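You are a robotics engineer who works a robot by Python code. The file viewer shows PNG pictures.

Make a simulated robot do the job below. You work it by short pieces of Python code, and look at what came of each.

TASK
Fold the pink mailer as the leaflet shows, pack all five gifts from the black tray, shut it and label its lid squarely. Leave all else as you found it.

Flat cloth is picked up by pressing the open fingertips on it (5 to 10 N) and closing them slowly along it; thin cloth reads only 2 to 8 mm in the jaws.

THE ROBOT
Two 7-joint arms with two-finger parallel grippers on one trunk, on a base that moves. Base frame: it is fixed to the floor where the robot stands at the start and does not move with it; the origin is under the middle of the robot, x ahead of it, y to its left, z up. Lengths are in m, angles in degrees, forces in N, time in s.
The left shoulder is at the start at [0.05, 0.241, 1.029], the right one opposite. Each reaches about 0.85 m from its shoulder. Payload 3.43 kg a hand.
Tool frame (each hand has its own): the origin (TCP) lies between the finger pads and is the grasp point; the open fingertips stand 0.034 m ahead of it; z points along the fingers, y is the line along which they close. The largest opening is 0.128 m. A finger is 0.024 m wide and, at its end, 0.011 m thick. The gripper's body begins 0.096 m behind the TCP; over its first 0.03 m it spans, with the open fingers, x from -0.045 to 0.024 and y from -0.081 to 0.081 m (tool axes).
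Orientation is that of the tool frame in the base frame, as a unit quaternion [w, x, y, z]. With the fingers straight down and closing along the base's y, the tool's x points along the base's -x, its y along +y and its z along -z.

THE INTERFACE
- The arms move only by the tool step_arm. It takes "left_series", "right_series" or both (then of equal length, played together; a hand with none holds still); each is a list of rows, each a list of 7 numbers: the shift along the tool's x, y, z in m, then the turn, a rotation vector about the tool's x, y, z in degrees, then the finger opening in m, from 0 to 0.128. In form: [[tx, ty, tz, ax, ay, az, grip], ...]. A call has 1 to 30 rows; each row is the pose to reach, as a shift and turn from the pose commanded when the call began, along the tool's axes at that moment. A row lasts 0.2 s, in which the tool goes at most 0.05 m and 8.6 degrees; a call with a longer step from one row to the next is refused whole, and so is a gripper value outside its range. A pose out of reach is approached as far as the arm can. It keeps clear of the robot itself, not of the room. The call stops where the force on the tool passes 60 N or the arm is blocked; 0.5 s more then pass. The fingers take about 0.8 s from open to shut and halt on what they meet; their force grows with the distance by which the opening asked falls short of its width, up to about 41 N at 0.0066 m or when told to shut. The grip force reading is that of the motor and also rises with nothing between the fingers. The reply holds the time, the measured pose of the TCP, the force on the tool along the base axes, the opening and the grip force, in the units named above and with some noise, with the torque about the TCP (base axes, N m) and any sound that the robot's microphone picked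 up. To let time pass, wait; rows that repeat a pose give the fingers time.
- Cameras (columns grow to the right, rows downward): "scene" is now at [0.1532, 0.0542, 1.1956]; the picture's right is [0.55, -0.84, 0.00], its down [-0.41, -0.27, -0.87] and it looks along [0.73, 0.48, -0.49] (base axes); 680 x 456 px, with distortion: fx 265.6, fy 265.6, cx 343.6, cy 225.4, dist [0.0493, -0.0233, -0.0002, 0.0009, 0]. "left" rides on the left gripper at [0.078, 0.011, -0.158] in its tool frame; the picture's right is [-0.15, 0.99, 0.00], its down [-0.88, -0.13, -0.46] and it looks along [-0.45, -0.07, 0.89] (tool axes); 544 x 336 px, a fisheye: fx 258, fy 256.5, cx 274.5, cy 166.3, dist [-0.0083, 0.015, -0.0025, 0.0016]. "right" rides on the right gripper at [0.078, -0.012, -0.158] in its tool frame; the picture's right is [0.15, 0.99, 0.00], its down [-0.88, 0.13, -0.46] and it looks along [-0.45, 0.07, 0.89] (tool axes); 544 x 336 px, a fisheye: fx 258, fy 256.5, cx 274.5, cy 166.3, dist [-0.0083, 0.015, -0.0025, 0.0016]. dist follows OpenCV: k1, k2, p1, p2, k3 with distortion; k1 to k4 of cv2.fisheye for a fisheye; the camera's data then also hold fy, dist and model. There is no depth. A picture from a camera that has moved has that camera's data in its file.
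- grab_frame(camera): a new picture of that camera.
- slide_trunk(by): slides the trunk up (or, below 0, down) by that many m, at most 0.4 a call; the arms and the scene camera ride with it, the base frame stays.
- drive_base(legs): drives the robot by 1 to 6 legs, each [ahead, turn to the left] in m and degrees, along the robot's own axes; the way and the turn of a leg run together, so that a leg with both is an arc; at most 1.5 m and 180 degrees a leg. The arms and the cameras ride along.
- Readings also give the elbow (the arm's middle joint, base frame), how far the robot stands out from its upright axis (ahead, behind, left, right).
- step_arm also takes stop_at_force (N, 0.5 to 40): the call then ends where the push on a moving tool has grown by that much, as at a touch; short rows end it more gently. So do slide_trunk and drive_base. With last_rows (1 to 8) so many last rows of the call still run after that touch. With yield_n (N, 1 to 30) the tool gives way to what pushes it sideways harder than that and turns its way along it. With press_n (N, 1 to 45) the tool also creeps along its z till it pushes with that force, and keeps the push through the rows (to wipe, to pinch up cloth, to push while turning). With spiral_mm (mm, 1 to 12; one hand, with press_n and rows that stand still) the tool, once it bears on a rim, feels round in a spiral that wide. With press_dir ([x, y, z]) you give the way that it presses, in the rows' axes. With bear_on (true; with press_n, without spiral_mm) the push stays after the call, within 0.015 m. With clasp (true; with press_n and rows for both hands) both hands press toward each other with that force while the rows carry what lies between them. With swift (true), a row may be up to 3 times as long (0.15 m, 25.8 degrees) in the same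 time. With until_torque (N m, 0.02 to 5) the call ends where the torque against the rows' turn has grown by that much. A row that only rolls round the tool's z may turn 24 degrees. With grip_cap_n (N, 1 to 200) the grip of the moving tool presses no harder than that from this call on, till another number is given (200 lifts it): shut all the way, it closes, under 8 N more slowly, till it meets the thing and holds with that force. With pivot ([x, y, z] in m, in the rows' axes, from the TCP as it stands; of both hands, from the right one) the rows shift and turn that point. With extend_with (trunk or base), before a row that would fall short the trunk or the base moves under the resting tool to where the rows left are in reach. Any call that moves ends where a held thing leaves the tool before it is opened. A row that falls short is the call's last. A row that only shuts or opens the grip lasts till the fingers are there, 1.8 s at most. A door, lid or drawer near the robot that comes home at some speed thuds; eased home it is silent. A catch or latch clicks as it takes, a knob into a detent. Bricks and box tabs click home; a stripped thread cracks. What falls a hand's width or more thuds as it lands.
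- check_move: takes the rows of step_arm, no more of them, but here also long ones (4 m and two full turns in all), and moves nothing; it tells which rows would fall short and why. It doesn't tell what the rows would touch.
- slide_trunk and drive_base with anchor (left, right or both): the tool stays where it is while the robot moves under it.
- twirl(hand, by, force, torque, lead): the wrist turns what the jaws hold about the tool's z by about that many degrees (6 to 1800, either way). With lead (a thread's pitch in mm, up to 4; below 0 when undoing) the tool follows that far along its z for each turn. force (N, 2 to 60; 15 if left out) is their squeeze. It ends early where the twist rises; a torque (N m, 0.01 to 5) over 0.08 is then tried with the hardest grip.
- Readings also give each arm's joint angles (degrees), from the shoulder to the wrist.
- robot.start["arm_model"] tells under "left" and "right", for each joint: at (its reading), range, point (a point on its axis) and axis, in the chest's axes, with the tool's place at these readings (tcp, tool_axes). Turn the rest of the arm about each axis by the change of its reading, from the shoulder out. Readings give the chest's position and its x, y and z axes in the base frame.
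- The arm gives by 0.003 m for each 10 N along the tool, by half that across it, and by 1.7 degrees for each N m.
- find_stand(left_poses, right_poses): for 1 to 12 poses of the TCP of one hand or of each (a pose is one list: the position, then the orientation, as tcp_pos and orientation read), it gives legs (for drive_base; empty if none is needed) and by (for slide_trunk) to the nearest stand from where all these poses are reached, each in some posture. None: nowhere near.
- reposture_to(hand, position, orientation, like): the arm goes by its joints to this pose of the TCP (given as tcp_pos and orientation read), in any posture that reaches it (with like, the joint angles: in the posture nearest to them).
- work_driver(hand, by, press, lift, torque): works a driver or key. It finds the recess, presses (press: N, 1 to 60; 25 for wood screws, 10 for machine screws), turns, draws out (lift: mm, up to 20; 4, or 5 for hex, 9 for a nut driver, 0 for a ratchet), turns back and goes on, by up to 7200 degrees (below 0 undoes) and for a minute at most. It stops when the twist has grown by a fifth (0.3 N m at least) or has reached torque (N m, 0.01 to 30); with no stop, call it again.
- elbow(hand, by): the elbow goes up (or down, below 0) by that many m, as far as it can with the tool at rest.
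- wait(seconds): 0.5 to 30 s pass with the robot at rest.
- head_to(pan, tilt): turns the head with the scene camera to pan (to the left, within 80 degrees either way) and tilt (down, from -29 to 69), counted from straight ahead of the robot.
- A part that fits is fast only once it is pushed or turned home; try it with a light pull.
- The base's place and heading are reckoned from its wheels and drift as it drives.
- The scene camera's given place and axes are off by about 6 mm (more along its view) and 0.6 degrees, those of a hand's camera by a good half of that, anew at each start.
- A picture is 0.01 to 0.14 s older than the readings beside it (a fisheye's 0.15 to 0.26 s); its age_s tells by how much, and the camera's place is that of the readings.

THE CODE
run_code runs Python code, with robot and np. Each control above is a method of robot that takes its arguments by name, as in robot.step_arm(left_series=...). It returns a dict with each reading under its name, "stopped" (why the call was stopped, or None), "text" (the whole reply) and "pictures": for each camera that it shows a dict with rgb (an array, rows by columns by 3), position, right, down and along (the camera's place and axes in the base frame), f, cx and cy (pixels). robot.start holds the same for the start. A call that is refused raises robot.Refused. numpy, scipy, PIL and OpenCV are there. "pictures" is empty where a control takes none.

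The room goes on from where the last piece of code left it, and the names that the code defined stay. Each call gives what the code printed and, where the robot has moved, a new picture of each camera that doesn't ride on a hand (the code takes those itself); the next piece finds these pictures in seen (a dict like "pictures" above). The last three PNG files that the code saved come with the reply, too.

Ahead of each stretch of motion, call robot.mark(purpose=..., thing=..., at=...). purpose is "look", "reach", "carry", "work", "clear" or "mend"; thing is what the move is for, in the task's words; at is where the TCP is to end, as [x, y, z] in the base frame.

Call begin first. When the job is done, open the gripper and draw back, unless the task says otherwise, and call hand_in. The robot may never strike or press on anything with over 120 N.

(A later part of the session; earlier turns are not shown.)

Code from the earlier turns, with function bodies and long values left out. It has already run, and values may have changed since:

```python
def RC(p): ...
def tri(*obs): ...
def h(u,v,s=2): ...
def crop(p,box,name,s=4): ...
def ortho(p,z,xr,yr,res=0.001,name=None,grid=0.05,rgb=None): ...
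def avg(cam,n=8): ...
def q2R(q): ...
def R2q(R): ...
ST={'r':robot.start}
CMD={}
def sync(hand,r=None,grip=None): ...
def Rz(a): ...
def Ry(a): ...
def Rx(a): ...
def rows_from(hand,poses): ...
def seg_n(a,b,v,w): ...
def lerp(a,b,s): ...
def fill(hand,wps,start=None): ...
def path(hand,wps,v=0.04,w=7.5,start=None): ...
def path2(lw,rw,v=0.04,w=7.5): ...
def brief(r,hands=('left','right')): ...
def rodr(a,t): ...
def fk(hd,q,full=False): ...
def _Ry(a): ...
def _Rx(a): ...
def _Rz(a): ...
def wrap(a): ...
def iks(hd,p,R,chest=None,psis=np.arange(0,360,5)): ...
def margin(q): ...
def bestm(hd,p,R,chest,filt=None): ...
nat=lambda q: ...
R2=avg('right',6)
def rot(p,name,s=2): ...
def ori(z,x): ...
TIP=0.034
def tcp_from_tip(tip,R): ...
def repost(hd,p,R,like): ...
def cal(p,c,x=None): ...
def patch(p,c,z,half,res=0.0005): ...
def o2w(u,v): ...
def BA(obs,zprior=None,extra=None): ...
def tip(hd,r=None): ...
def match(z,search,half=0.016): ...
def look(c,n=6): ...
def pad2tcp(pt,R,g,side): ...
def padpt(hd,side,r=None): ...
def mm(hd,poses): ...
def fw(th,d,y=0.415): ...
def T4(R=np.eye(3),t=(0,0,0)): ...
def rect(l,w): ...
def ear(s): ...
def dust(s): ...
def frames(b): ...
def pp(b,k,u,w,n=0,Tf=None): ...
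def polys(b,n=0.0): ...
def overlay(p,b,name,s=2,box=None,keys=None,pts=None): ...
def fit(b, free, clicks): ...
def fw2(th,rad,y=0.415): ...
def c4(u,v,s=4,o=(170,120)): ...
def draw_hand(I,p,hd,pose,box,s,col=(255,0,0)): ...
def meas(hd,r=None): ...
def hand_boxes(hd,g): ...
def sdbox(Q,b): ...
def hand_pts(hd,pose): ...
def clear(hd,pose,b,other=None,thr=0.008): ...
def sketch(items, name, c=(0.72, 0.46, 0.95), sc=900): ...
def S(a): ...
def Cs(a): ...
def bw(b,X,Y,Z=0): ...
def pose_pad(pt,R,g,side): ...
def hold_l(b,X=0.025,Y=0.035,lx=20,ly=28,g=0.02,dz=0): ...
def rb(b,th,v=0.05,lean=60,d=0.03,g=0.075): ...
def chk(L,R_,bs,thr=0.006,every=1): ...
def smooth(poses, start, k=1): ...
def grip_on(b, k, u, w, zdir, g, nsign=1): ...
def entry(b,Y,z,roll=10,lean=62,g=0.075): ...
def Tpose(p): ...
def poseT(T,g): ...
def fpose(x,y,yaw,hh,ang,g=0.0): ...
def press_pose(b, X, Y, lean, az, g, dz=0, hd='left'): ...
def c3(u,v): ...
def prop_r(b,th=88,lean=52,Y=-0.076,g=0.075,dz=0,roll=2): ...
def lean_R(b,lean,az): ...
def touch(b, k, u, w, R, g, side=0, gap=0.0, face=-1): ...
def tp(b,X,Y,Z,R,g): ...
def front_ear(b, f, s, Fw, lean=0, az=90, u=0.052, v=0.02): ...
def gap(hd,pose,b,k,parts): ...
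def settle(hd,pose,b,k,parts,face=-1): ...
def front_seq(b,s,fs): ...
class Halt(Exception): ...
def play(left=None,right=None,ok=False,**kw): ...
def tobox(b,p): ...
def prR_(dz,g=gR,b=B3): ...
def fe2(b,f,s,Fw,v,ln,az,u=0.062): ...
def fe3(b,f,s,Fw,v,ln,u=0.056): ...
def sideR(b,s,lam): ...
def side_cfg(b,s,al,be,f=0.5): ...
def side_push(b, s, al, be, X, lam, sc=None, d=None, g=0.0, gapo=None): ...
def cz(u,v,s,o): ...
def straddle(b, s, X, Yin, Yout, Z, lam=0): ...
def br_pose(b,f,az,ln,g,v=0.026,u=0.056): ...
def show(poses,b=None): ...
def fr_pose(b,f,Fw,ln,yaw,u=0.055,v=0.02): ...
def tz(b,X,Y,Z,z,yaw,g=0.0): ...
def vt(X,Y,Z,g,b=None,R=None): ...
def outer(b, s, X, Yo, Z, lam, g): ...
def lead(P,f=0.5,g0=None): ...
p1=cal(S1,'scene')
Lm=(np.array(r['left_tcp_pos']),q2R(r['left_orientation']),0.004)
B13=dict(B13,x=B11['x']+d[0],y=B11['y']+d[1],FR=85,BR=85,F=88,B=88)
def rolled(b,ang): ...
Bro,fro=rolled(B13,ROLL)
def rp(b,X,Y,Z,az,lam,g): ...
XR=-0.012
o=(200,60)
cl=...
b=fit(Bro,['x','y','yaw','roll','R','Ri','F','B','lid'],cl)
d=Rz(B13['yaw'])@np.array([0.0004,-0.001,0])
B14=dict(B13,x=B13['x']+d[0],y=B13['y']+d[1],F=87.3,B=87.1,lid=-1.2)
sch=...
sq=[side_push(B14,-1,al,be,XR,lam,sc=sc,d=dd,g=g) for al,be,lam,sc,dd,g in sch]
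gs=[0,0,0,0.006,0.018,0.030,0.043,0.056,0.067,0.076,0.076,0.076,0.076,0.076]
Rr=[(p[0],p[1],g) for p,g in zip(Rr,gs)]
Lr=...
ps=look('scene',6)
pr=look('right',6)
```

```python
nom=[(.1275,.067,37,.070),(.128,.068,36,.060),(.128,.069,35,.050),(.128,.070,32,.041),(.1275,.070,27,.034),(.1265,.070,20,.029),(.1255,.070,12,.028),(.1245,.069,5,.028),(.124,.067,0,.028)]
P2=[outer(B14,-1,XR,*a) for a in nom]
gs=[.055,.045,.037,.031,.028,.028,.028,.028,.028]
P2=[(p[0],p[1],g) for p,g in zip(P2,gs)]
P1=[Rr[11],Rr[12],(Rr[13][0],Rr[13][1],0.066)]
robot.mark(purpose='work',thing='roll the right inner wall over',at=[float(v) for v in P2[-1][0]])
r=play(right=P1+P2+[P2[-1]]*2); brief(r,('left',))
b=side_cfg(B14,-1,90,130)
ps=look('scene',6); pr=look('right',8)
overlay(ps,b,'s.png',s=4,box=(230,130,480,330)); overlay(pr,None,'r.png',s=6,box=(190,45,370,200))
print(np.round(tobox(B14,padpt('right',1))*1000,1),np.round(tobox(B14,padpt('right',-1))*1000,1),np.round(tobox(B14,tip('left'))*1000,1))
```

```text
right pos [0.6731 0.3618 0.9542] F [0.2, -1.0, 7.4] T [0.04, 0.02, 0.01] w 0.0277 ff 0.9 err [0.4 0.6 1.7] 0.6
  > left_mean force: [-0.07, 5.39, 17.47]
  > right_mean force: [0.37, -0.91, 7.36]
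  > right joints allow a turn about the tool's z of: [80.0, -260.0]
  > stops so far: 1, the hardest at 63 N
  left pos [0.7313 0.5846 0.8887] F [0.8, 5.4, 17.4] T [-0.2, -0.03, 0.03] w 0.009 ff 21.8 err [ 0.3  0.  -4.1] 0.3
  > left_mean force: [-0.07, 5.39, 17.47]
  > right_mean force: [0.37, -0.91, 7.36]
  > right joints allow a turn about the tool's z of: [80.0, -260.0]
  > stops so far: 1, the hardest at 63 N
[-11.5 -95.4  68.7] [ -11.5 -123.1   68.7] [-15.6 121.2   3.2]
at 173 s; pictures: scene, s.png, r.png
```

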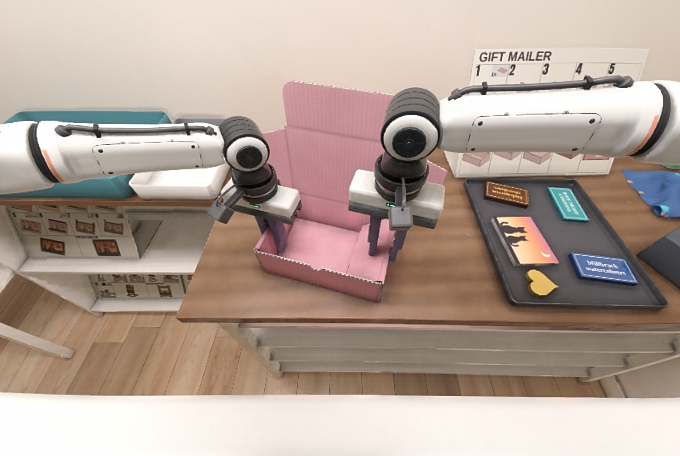

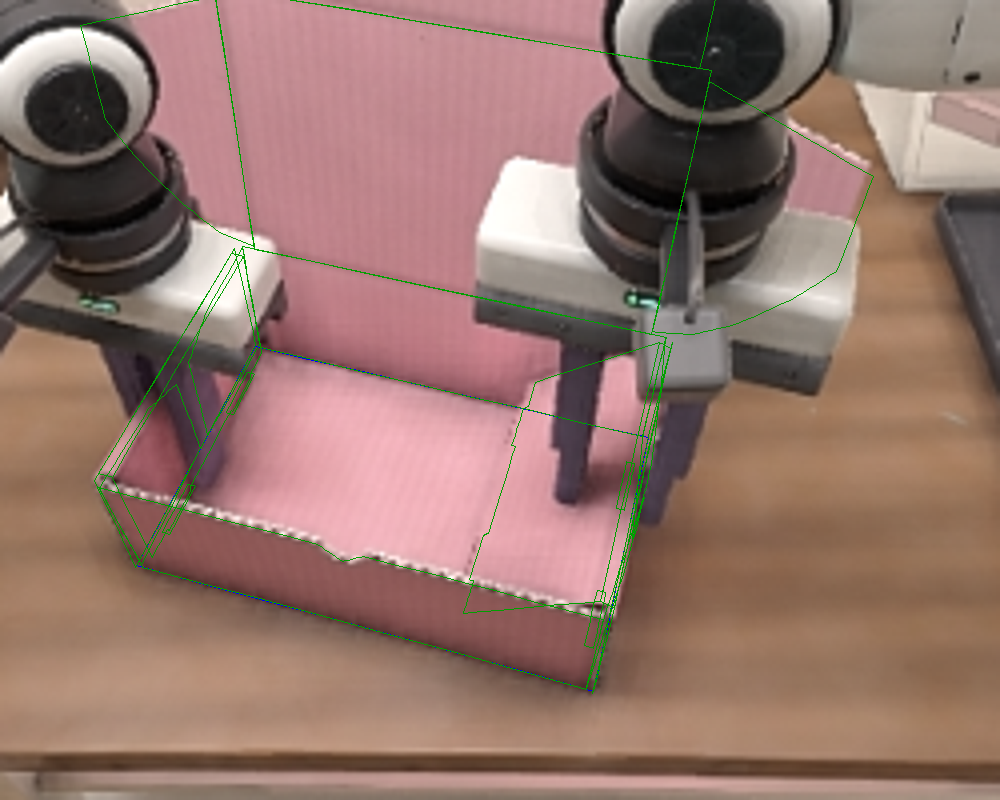

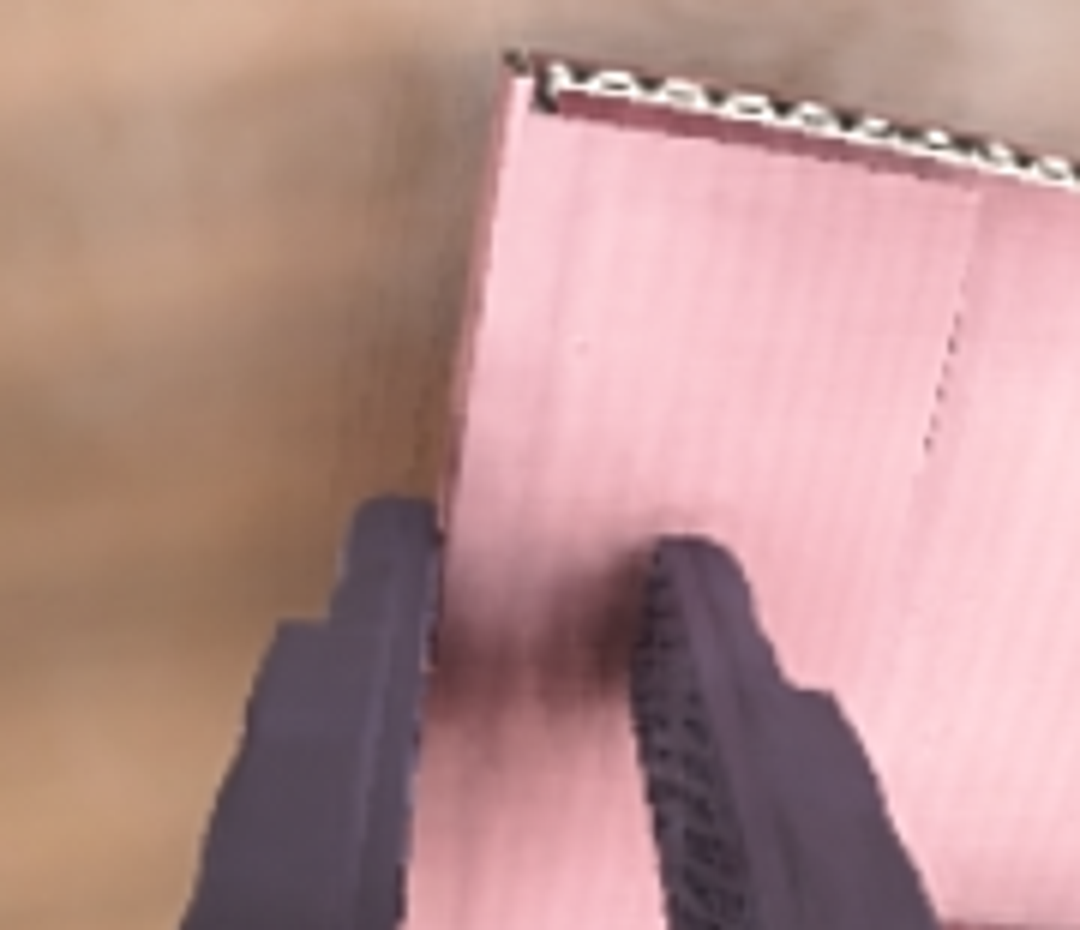

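```python
P=[outer(B14,-1,XR,.124,z,0,.028) for z in (.061,.054,.046)]
r=play(right=P)
if abs(r['right_force'][2])<16:
    P=[outer(B14,-1,XR,.124,z,0,.028) for z in (.036,.026,.018,.014)]
    r=play(right=P+[P[-1]]*2)
print(np.round(tobox(B14,padpt('right',1))*1000,1),np.round(tobox(B14,padpt('right',-1))*1000,1),np.round(tobox(B14,tip('left'))*1000,1))
pr=look('right',8); overlay(pr,None,'r.png',s=6,box=(190,45,370,200))
```

```text
right pos [0.673  0.3622 0.933 ] F [-1.0, -1.8, 5.2] T [-0.03, 0.03, 0.03] w 0.0284 ff 3.0 err [0.3 1.  1.5] 0.4
  > right joints allow a turn about the tool's z of: [70.0, -260.0]
  > stops so far: 1, the hardest at 63 N
  right pos [0.6755 0.3616 0.9132] F [0.0, -0.4, -1.5] T [-0.01, -0.02, -0.02] w 0.0281 ff 2.2 err [0. 0. 0.] 0.0
  > right joints allow a turn about the tool's z of: [80.0, -260.0]
  > stops so far: 1, the hardest at 63 N
  > stopped in row 4 (right hand): the held thing left the tool; the commanded pose is now the measured one
  STOPPED stopped in row 4 (right hand): the held thing left the tool; the commanded pose is now the measured one
Traceback (most recent call last):
  File "code109", line 6, in <module>
    r=play(right=P+[P[-1]]*2)
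  File "code50", line 9, in play
    if not ok: raise Halt(r['stopped'])
               ^^^^^^^^^^^^^^^^^^^^^^^^
Halt: stopped in row 4 (right hand): the held thing left the tool; the commanded pose is now the measured one
at 175 s; pictures: scene
```

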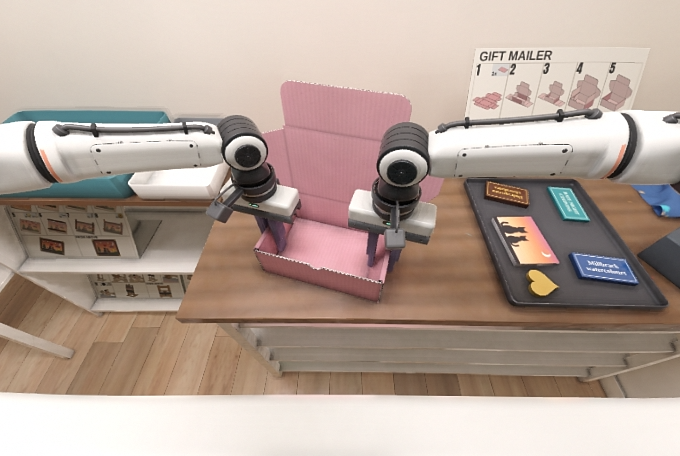

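```python
r=ST['r']; brief(r)
print(np.round(tobox(B14,padpt('right',1))*1000,1),np.round(tobox(B14,padpt('right',-1))*1000,1),np.round(tobox(B14,tip('left'))*1000,1))
pr=look('right',8); overlay(pr,None,'r.png',s=6,box=(190,45,370,200))
```

```text
left pos [0.7323 0.5844 0.8877] F [0.8, -0.1, 1.1] T [-0.27, 0.17, -0.02] w 0.009 ff 21.8 err [ 1.3 -0.2 -5.1] 0.6
  right pos [0.6755 0.3616 0.9132] F [0.0, -0.4, -1.5] T [-0.01, -0.02, -0.02] w 0.0281 ff 2.2 err [0. 0. 0.] 0.0
  > right joints allow a turn about the tool's z of: [80.0, -260.0]
  > stops so far: 1, the hardest at 63 N
  > stopped in row 4 (right hand): the held thing left the tool; the commanded pose is now the measured one
  STOPPED stopped in row 4 (right hand): the held thing left the tool; the commanded pose is now the measured one
[ -9.3 -94.9  27.7] [  -9.3 -123.    27.7] [-14.6 121.    2.2]
at 175 s; pictures: r.png
```

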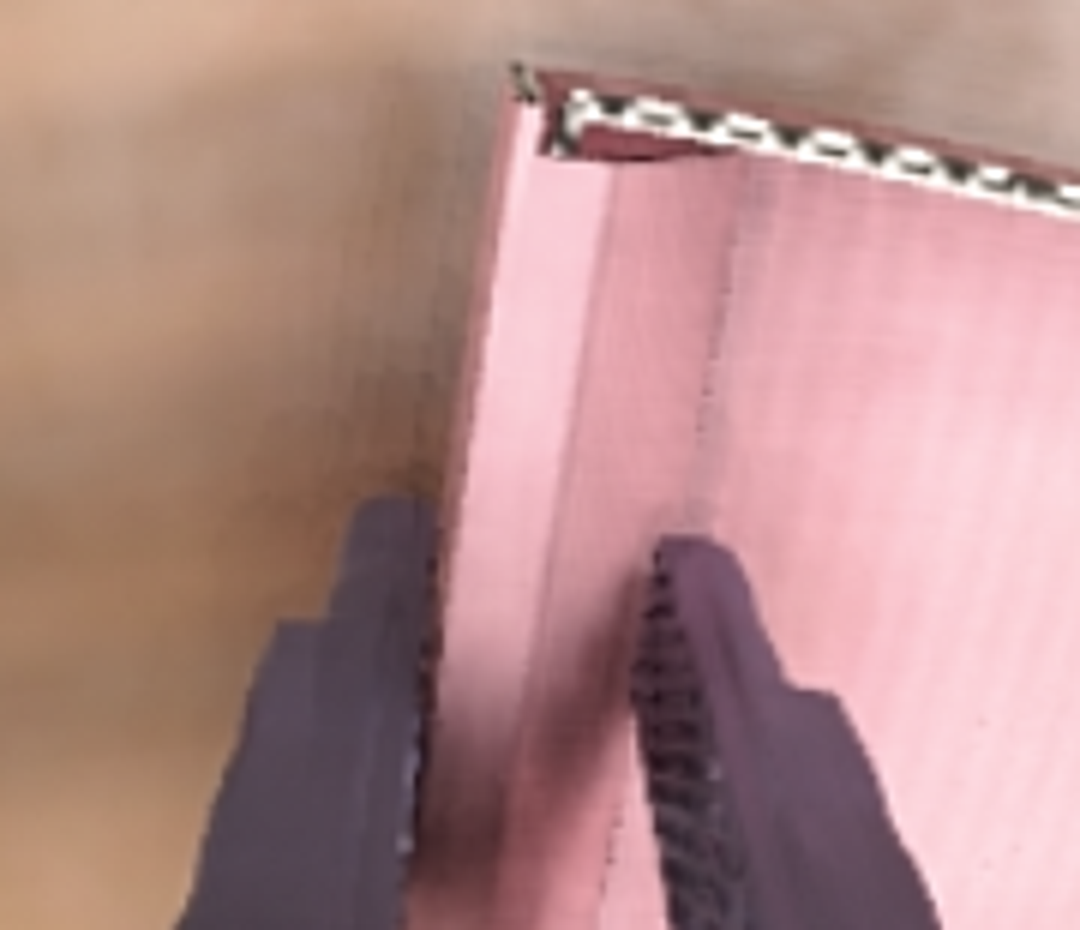

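```python
sync('left',r,grip=0.004); sync('right',r,grip=0.028)
XR2=-0.010
P=[outer(B14,-1,XR2,.1235,z,0,g) for z,g in ((.021,.028),(.016,.025),(.0145,.020),(.014,.015),(.014,.0105),(.014,.0102))]
P=[(p[0],p[1],g) for p,g in zip(P,(.025,.020,.015,.010,.006,.006))]
robot.mark(purpose='work',thing='pinch the right double wall so its tabs click',at=[float(v) for v in P[-1][0]])
r=play(right=P+[P[-1]]*2,ok=True); brief(r,('left',))
print(np.round(tobox(B14,padpt('right',1))*1000,1),np.round(tobox(B14,padpt('right',-1))*1000,1),np.round(tobox(B14,tip('left'))*1000,1))
pr=look('right',8); overlay(pr,None,'r.png',s=6,box=(190,45,370,200))
```

```text
right pos [0.6713 0.3517 0.9076] F [0.0, -2.7, 17.8] T [-0.17, 0.0, 0.02] w 0.0087 ff 21.9 err [-1.1 -0.9  8.1] 0.4
  > left_mean force: [2.17, 1.21, 1.4]
  > right_mean force: [-0.31, -0.68, 16.99]
  > right joints allow a turn about the tool's z of: [80.0, -260.0]
  > stops so far: 1, the hardest at 63 N
  left pos [0.7314 0.5851 0.8882] F [2.5, 0.8, 1.5] T [-0.07, 0.04, 0.05] w 0.009 ff 21.0 err [-0.9  0.7  0.5] 0.5
  > left_mean force: [2.17, 1.21, 1.4]
  > right_mean force: [-0.31, -0.68, 16.99]
  > right joints allow a turn about the tool's z of: [80.0, -260.0]
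  > stops so far: 1, the hardest at 63 N
[ -10.6 -115.2   22.1] [ -10.6 -123.9   22.1] [-15.6 121.7   2.7]
at 177 s; pictures: scene, r.png
```

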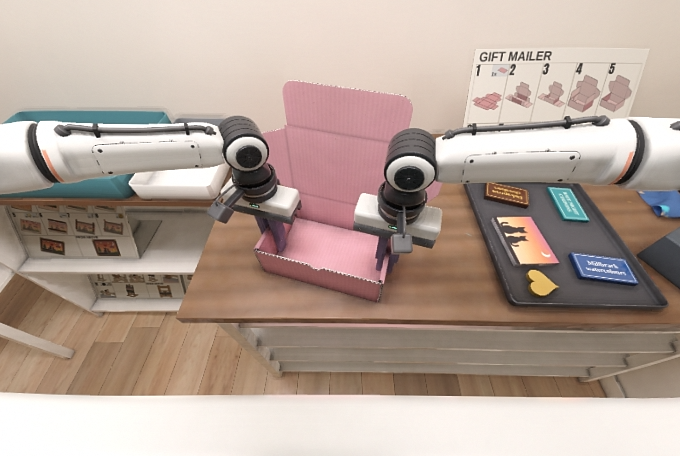

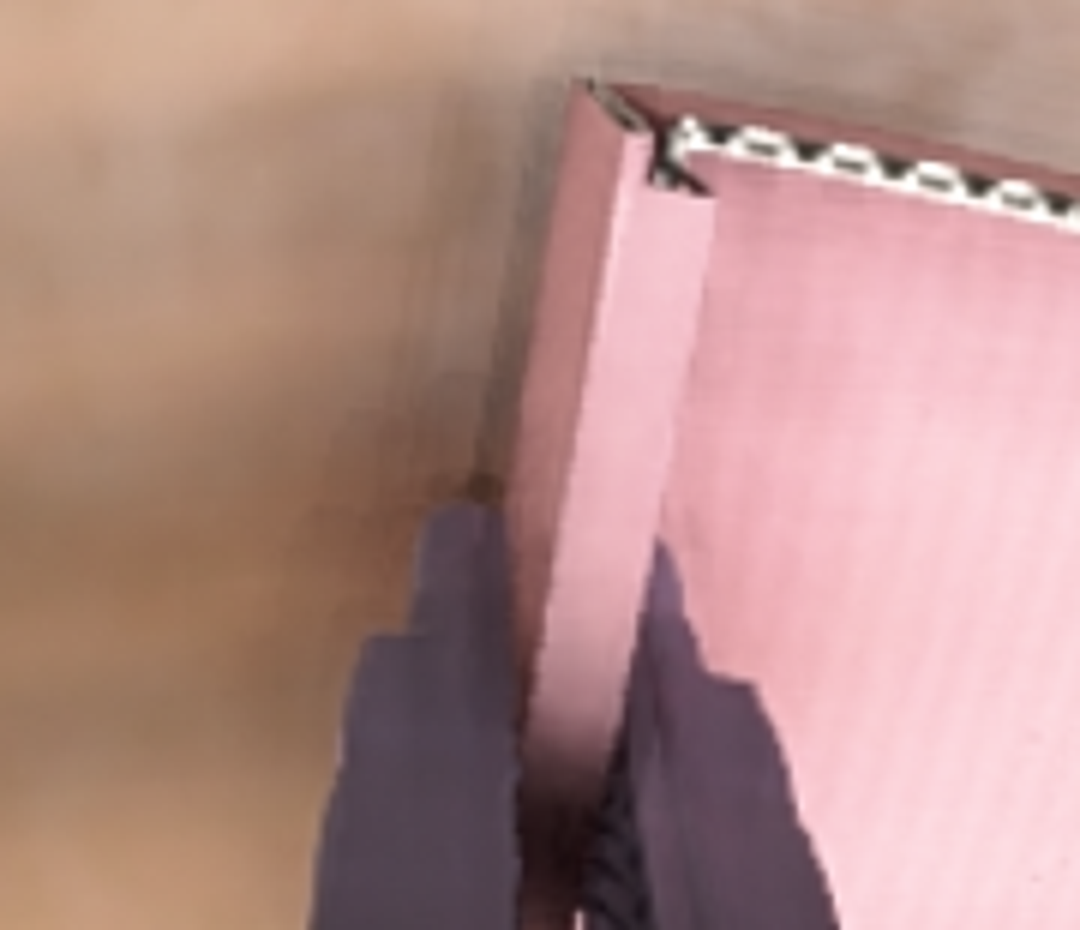

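```python
c=CMD['right']
P=[(c[0]+np.array([0,0,-d]),c[1],0.006) for d in (.004,.008,.011,.014,.014,.014)]
r=play(right=P,ok=True); brief(r,('left',))
print(np.round(tobox(B14,padpt('right',1))*1000,1),np.round(tobox(B14,padpt('right',-1))*1000,1),np.round(tobox(B14,tip('left'))*1000,1))
pr=look('right',8); overlay(pr,None,'r.png',s=6,box=(190,45,370,200))
```

```text
right pos [0.673  0.3537 0.8999] F [-2.4, -4.9, 30.4] T [-0.22, 0.08, 0.03] w 0.0093 ff 22.7 err [ 0.6  1.1 14.4] 0.6
  > left_mean force: [2.41, 2.02, 1.02]
  > right_mean force: [-2.52, -4.92, 29.94]
  > right joints allow a turn about the tool's z of: [80.0, -260.0]
  > heard: click, click
  > stops so far: 1, the hardest at 63 N
  left pos [0.7309 0.5854 0.8882] F [2.5, 1.6, 2.0] T [-0.05, 0.12, 0.09] w 0.009 ff 21.5 err [-1.4  1.   0.5] 0.5
  > left_mean force: [2.41, 2.02, 1.02]
  > right_mean force: [-2.52, -4.92, 29.94]
  > right joints allow a turn about the tool's z of: [80.0, -260.0]
  > heard: click, click
  > stops so far: 1, the hardest at 63 N
[  -9.4 -112.5   14.4] [  -9.4 -121.8   14.4] [-16.2 121.8   2.7]
at 179 s; pictures: scene, r.png
```

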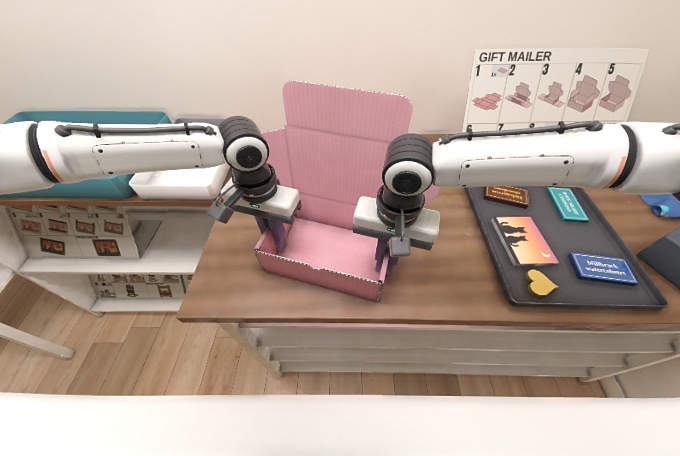

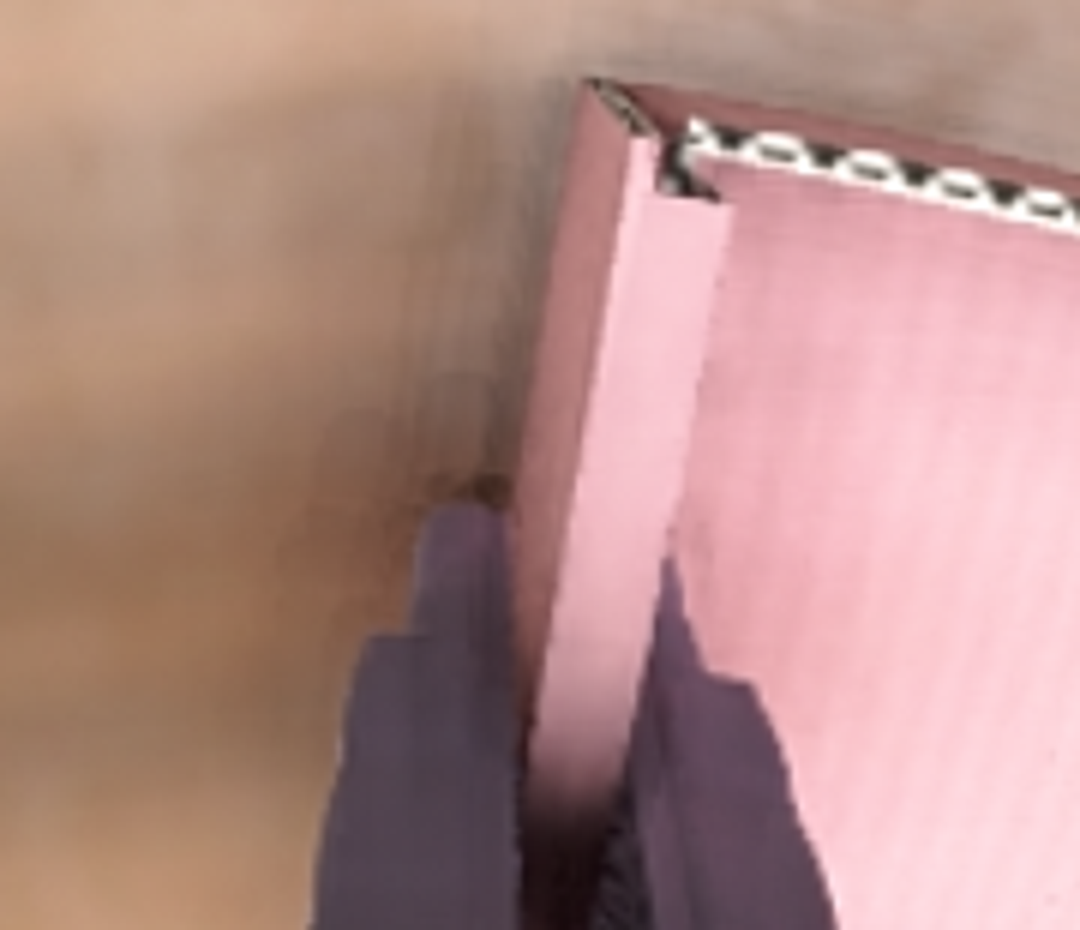

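```python
PS0=look('scene',10)
robot.mark(purpose='look',thing='gifts in the black tray and the label',at=[float(v) for v in CMD['right'][0]])
r=robot.head_to(pan=-38,tilt=44); ST['r']=r; brief(r)
PS1=look('scene',12)
overlay(PS1,None,'s.png',s=2)
```

```text
  left pos [0.7322 0.5857 0.8872] F [1.0, 0.9, 0.4] T [-0.02, 0.09, 0.09] w 0.009 ff 21.6 err [-0.1  1.3 -0.5] 0.5
  right pos [0.673  0.3537 0.8995] F [-2.3, -4.2, 29.4] T [-0.27, 0.06, 0.07] w 0.0092 ff 22.8 err [ 0.6  1.1 14. ] 0.6
  > stops so far: 1, the hardest at 63 N
at 180 s; pictures: scene, s.png
```

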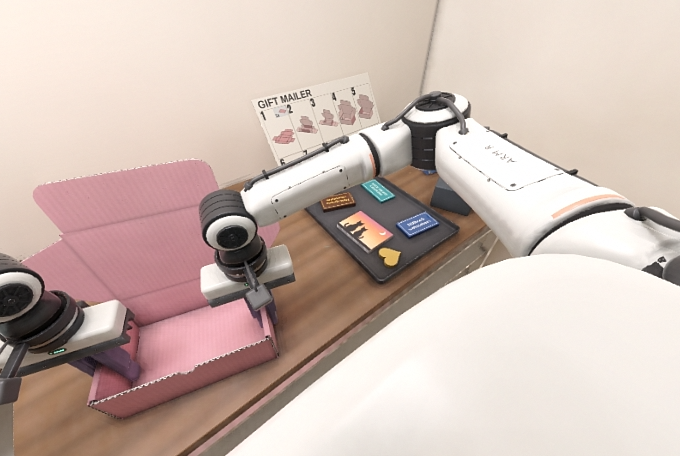

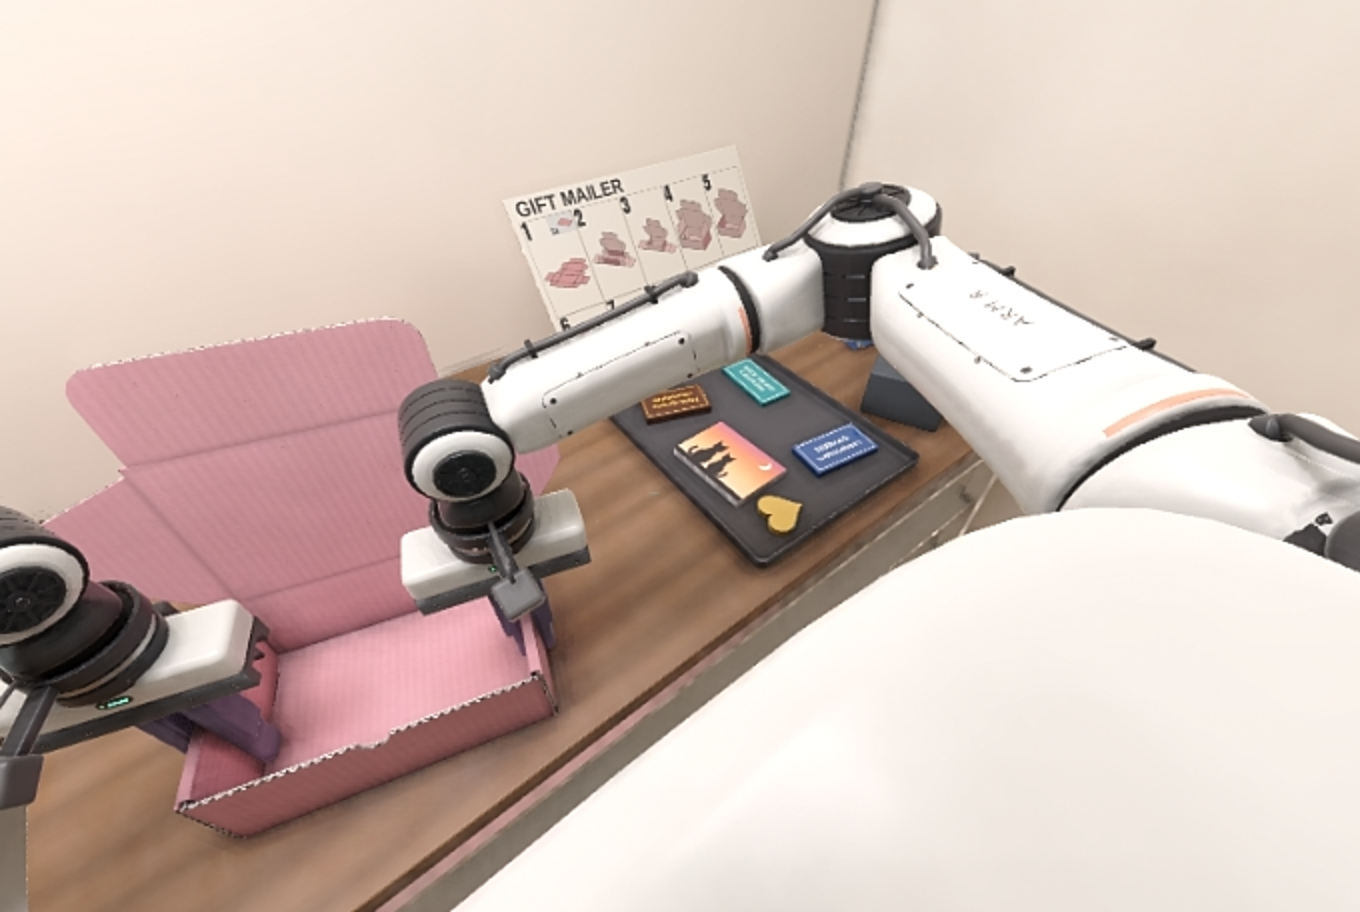

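```python
pR2=cal(R2,'right'); o=(370,240)
A=[cz(68,147,8,o),cz(243,75,8,o),cz(553,218,8,o),cz(383,307,8,o)]
Bc=[h(249,272),h(207,291),h(170,206),h(208,181)]
LB=[]
for a,b_ in zip(A,Bc):
    X,e=tri((p1,a),(pR2,b_)); LB.append(X); print(np.round(X,4),e)
LB=np.array(LB); ax=(LB[0]+LB[1]-LB[2]-LB[3])/2; print('axis az',np.degrees(np.arctan2(ax[1],ax[0])),'len',np.linalg.norm(ax),'w',np.linalg.norm(LB[0]-LB[1]),np.linalg.norm(LB[2]-LB[3]))
ortho(PS1,0.868,(0.57,0.99),(-0.21,0.15),0.0004,'a.png')
ortho(PS0,0.868,(0.57,0.99),(-0.21,0.15),0.0004,'b.png')
```

```text
[ 0.7118 -0.2321  0.9199] [0.0004, 0.0004]
[ 0.7434 -0.3006  0.9222] [0.002, 0.002]
[ 0.6386 -0.3489  0.9201] [0.0024, 0.0024]
[ 0.6061 -0.2833  0.9198] [0.0006, 0.0006]
axis az 25.29563839347833 len 0.1164320232679125 w 0.07552717107652304 0.07320589702826923
at 180 s; pictures: a.png, b.png
```

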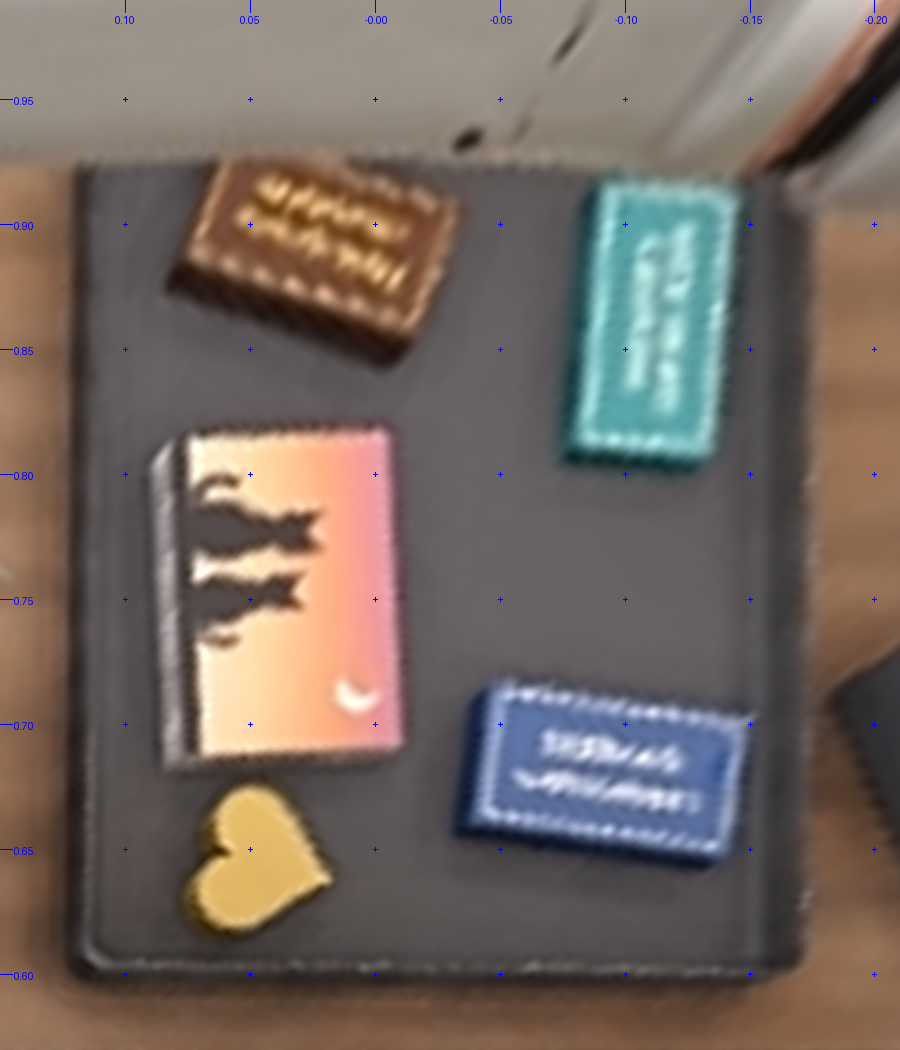

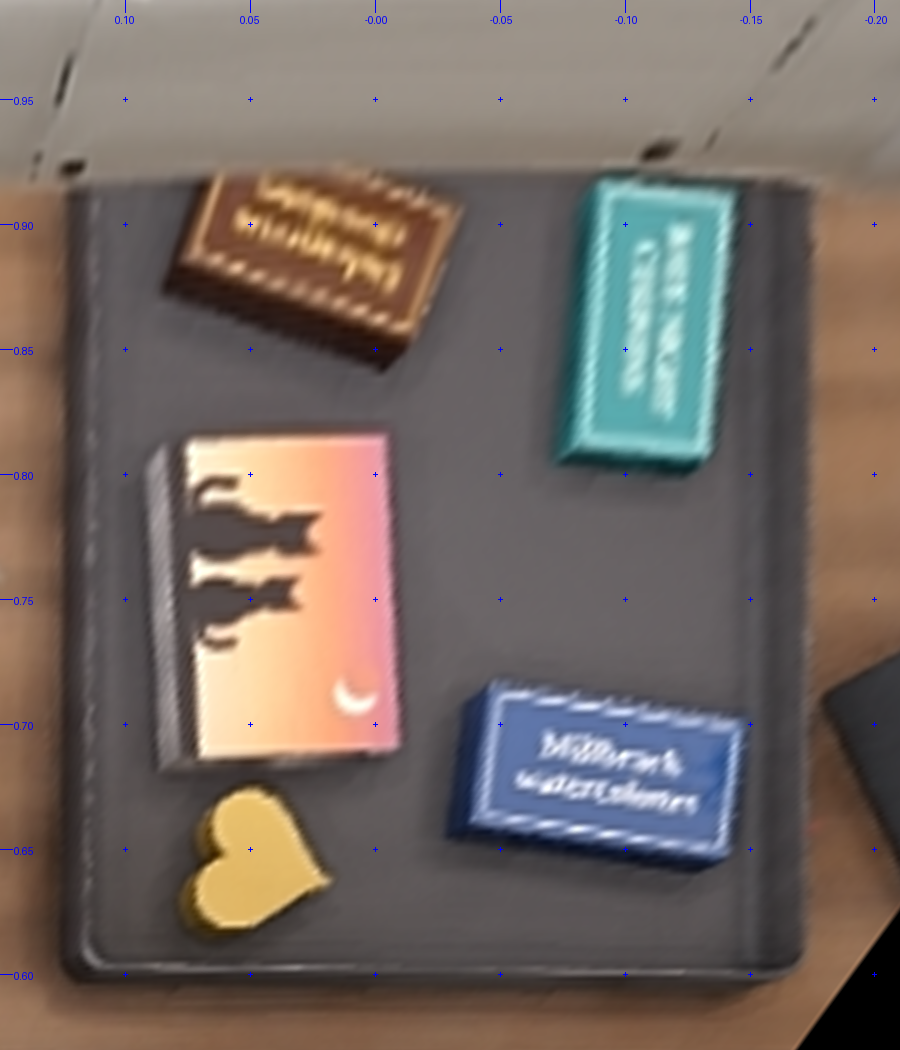

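```python
ch0=np.array(ST['r']['chest position']); hd0=ST['r']['robot x, y, heading'][2]; print(ch0)
def horiz(az,cam,pitch=0):
    z=np.array([Cs(az)*Cs(pitch),S(az)*Cs(pitch),-S(pitch)]); x=cam*np.array([-S(az),Cs(az),0]); return ori(z,x)
def best(hd,p,R,dz=0,filt=None,base=(0,0)):
    s=iks(hd,p,R,(ch0+np.array([base[0],base[1],dz]),hd0),np.arange(0,360,10))
    if filt: s=[q for q in s if filt(q)]
    if not s: return -1,None
    q=max(s,key=margin); return int(margin(q)),np.round(q)
G=np.array([0.633,-0.311,0.920])
for dz in (0,-0.1,-0.2):
  for cam in (1,-1):
    print('pick dz',dz,'cam',cam,[(az,best('right',G-0.026*horiz(az,cam)[:,2],horiz(az,cam),dz)[0]) for az in (-45,-30,-20,-10,0,10,20,25)])
for y in (0.33,0.45):
 for dz in (0,-0.1):
  for cam in (1,-1):
    print('place y',y,'dz',dz,'cam',cam,[(az,best('right',np.array([0.68,y,0.955])-0.026*horiz(az,cam)[:,2],horiz(az,cam,10),dz)[0]) for az in (-20,-10,0,10,20,30,45,60,90)])
```

```text
[0.2568 0.4386 1.2122]
pick dz 0 cam 1 [(-45, 43), (-30, 42), (-20, 46), (-10, 51), (0, 35), (10, -1), (20, -1), (25, -1)]
pick dz 0 cam -1 [(-45, 43), (-30, 45), (-20, 49), (-10, 55), (0, 35), (10, -1), (20, -1), (25, -1)]
pick dz -0.1 cam 1 [(-45, 38), (-30, 46), (-20, 49), (-10, 53), (0, 45), (10, 34), (20, -1), (25, -1)]
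pick dz -0.1 cam -1 [(-45, 38), (-30, 46), (-20, 49), (-10, 53), (0, 48), (10, 35), (20, -1), (25, -1)]
pick dz -0.2 cam 1 [(-45, 29), (-30, 38), (-20, 47), (-10, 53), (0, 45), (10, 37), (20, 11), (25, -1)]
pick dz -0.2 cam -1 [(-45, 29), (-30, 38), (-20, 47), (-10, 53), (0, 45), (10, 41), (20, 11), (25, -1)]
place y 0.33 dz 0 cam 1 [(-20, 22), (-10, 15), (0, 10), (10, 6), (20, 5), (30, 7), (45, 13), (60, 23), (90, 40)]
place y 0.33 dz 0 cam -1 [(-20, 22), (-10, 15), (0, 10), (10, 6), (20, 5), (30, 7), (45, 13), (60, 23), (90, 50)]
place y 0.33 dz -0.1 cam 1 [(-20, 11), (-10, 3), (0, -1), (10, -1), (20, -1), (30, -1), (45, 0), (60, 11), (90, 40)]
place y 0.33 dz -0.1 cam -1 [(-20, 11), (-10, 3), (0, -1), (10, -1), (20, -1), (30, -1), (45, 0), (60, 11), (90, 40)]
place y 0.45 dz 0 cam 1 [(-20, 14), (-10, 22), (0, 26), (10, 19), (20, 15), (30, 12), (45, 14), (60, 20), (90, 45)]
place y 0.45 dz 0 cam -1 [(-20, 14), (-10, 22), (0, 26), (10, 19), (20, 15), (30, 12), (45, 14), (60, 20), (90, 45)]
place y 0.45 dz -0.1 cam 1 [(-20, 7), (-10, 14), (0, 15), (10, 7), (20, 2), (30, -1), (45, 1), (60, 8), (90, 35)]
place y 0.45 dz -0.1 cam -1 [(-20, 7), (-10, 14), (0, 15), (10, 7), (20, 2), (30, -1), (45, 1), (60, 8), (90, 35)]
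at 180 s; pictures: none, as the robot has not moved
```

```python
for (bx,by,yw) in [(0.735,0.42,10),(0.75,0.42,10),(0.735,0.42,20),(0.735,0.47,10),(0.735,0.42,0)]:
  for cam in (1,-1):
    bb=dict(B14,x=bx,y=by,yaw=yw); R=horiz(yw-25,cam,10); p=bw(bb,-0.046,0,0.104)-0.026*R[:,2]
    mid=(np.array([0.62,0.15,1.03]),horiz(yw-25,cam,20),0.0)
    t=robot.check_move(right_series=rows_from('right',[(CMD['right'][0]+[0,0,0.13],CMD['right'][1],0.0),mid,(p+[0,0,0.05],R,0.0),(p,R,0.0)]))['text']
    print(bx,by,yw,cam,best('right',p,R),t[:260])
```

```text
0.735 0.42 10 1 (22, array([  1.,  -1., -65., 112., 103.,  85., -24.])) right hand would fall short: row 2, 3, 4 (row 2: joint 4 at its end (1 is at the shoulder); short by 0.125 m and 65.0 degrees; another posture of the arm reaches the last pose; with extend_with the robot looks for a place from which the rows are in reach)
0.735 0.42 10 -1 (22, array([  1.,  -1., -65., 112., -77., -85., -24.])) right hand would fall short: row 2, 3, 4 (row 2: joint 4 at its end (1 is at the shoulder); short by 0.08 m and 41.0 degrees; another posture of the arm reaches the last pose; with extend_with the robot looks for a place from which the rows are in reach)
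0.75 0.42 10 1 (22, array([ 10.,   2., -69., 110., 111.,  92., -22.])) right hand would fall short: row 2, 3, 4 (row 2: joint 4 at its end (1 is at the shoulder); short by 0.125 m and 65.0 degrees; another posture of the arm reaches the last pose; with extend_with the robot looks for a place from which the rows are in reach)
0.75 0.42 10 -1 (22, array([ 10.,   2., -69., 110., -69., -92., -22.])) right hand would fall short: row 2, 3, 4 (row 2: joint 4 at its end (1 is at the shoulder); short by 0.08 m and 41.0 degrees; another posture of the arm reaches the last pose; with extend_with the robot looks for a place from which the rows are in reach)
0.735 0.42 20 1 (23, array([ -9.,   4., -56., 121., 107.,  67., -30.])) right hand would fall short: row 2, 3, 4 (row 2: joint 4 at its end (1 is at the shoulder); short by 0.123 m and 60.0 degrees; another posture of the arm reaches the last pose; with extend_with the robot looks for a place from which the rows are in reach)
0.735 0.42 20 -1 (23, array([ -9.,   4., -56., 121., -73., -67., -30.])) right hand would fall short: row 2, 3, 4 (row 2: joint 4 at its end (1 is at the shoulder); short by 0.092 m and 51.0 degrees; another posture of the arm reaches the last pose; with extend_with the robot looks for a place from which the rows are in reach)
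0.735 0.47 10 1 (16, array([  9.,  -7., -72., 102., 106.,  93., -21.])) right hand would fall short: row 2, 3, 4 (row 2: joint 4 at its end (1 is at the shoulder); short by 0.125 m and 65.0 degrees; another posture of the arm reaches the last pose; with extend_with the robot looks for a place from which the rows are in reach)
0.735 0.47 10 -1 (16, array([  9.,  -7., -72., 102., -74., -93., -21.])) right hand would fall short: row 2, 3, 4 (row 2: joint 4 at its end (1 is at the shoulder); short by 0.08 m and 41.0 degrees; another posture of the arm reaches the last pose; with extend_with the robot looks for a place from which the rows are in reach)
0.735 0.42 0 1 (13, array([ 11.,  -7., -70., 101., 105., 101., -19.])) right hand would fall short: row 2, 3, 4 (row 2: joint 4 at its end (1 is at the shoulder); short by 0.126 m and 69.0 degrees; another posture of the arm reaches the last pose; with extend_with the robot looks for a place from which the rows are in reach)
0.735 0.42 0 -1 (13, array([  11.,   -7.,  -70.,  101.,  -75., -101.,  -19.])) right hand would fall short: row 2, 3, 4 (row 2: joint 4 at its end (1 is at the shoulder); short by 0.064 m and 31.0 degrees; another posture of the arm reaches the last pose; with extend_with the robot looks for a place from which the rows are in reach)
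at 180 s; pictures: scene
```

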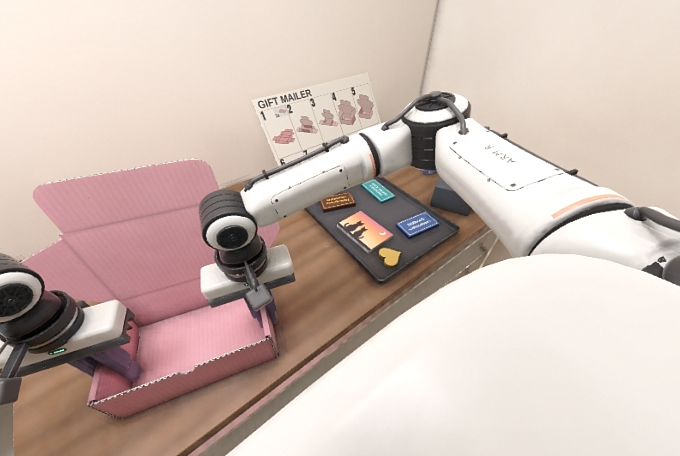

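```python
r=ST['r']
# box frame from the two pinches
Lt=tip('left'); Rt=tip('right'); print(np.round(tobox(B14,Lt)*1000,1),np.round(tobox(B14,Rt)*1000,1))
d=Rz(B14['yaw'])@np.array([0,0.002,0]); B15=dict(B14,x=B14['x']+d[0],y=B14['y']+d[1],R=90,Rs=90,Ri=90,FR=90,BR=90)
B16=dict(B15,x=0.740,y=0.420,yaw=12.0)
def carry(b0,b1,pose):
    Rr_=Rz(b1['yaw']-b0['yaw']); return (bw(b1,0,0,0)+Rr_@(pose[0]-bw(b0,0,0)),Rr_@pose[1],pose[2])
def down(x,y,z,yaw,g,lean=0):
    # tip at (x,y,z); camera toward the robot turned by yaw; fingers lean forward
    R=Rz(yaw)@ori([S(lean),0,-Cs(lean)],[-1,0,0]); return (np.array([x,y,z])-TIP*R[:,2],R,g)
Rm=(np.array(r['right_tcp_pos']),q2R(r['right_orientation']),0.006)
robot.mark(purpose='clear',thing='right wall of the pink mailer',at=[float(v) for v in Rm[0]+[0,0,0.1]])
P=[lerp(CMD['right'],Rm,0.6),Rm,(Rm[0],Rm[1],0.024)]
r=play(right=P); sync('right',r); sync('left',r)
c=CMD['right']
wp=[(c[0]+[0,0,0.05],c[1],0.024),(c[0]+[0,0,0.092],c[1],0.024),down(0.69,0.29,0.975,-12,0.04),down(0.735,0.11,0.965,-4,0.10),down(0.752,0.036,0.935,-2,0.108)]
Rr=smooth(path('right',wp,v=0.046),c,1); n=len(Rr)
L0=tuple(CMD['left']); L1=carry(B15,B16,L0)
s_=np.clip((np.arange(n)-2)/7,0,1); s_=s_*s_*(3-2*s_)
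Lr=[lerp(L0,L1,s) for s in s_]
bs=[]
for l in Lr:
    yw=B15['yaw']+np.degrees(np.arctan2(*(l[1]@L0[1].T)[[1,0],0])); o_=l[0]+Rz(yw-B15['yaw'])@(bw(B15,0,0,0)-L0[0]); bs.append(dict(B15,x=o_[0],y=o_[1],yaw=yw))
for i in range(n):
    cc=clear('right',Rr[i],bs[i],Lr[i],0.005)
    if cc: print(i,cc)
print(n,mm('left',Lr[-1:]),mm('right',Rr[-1:]))
```

```text
[-15.  122.5   1.7] [  -9.4 -117.2   14. ]
  right pos [0.6727 0.3536 0.8995] F [0.1, -0.4, 0.3] T [-0.03, -0.02, 0.0] w 0.0241 ff 0.0 err [-0.3 -0.1  0. ] 0.0
  > right joints allow a turn about the tool's z of: [80.0, -260.0]
  > stops so far: 1, the hardest at 63 N
12 [39] [32]
at 182 s; pictures: scene
```

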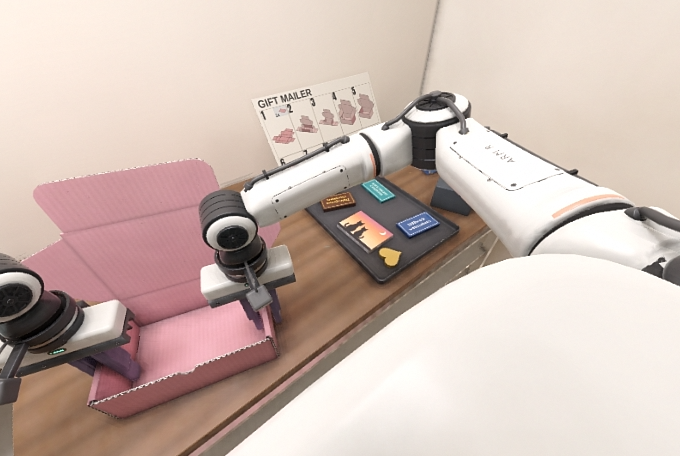

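```python
robot.mark(purpose='reach',thing='cat notebook (first gift)',at=[float(v) for v in Rr[-1][0]])
r=play(left=Lr+[Lr[-1]]*2,right=Rr+[Rr[-1]]*2)
PS2=look('scene',10); PR1=look('right',10); pl=look('left',6)
overlay(PS2,B16,'s.png',s=2); overlay(PR1,None,'r.png',s=2); overlay(pl,B16,'l.png',s=2)
```

```text
left pos [0.7009 0.5339 0.8884] F [-0.3, 0.6, 4.0] T [-0.07, -0.04, 0.01] w 0.009 ff 21.1 err [-0.8  0.5  0.7] 0.2
  right pos [0.7484 0.0336 0.9697] F [0.9, 0.1, 0.8] T [0.02, -0.02, -0.01] w 0.1079 ff 0.0 err [-3.6 -2.4  0.7] 0.4
  > left_mean force: [-0.17, 0.51, 2.83]
  > right_mean force: [0.17, -0.21, 0.07]
  > left joints allow a turn about the tool's z of: [250.0, -90.0]
  > right joints allow a turn about the tool's z of: [140.0, -190.0]
  > stops so far: 1, the hardest at 63 N
at 185 s; pictures: scene, s.png, r.png, l.png
```

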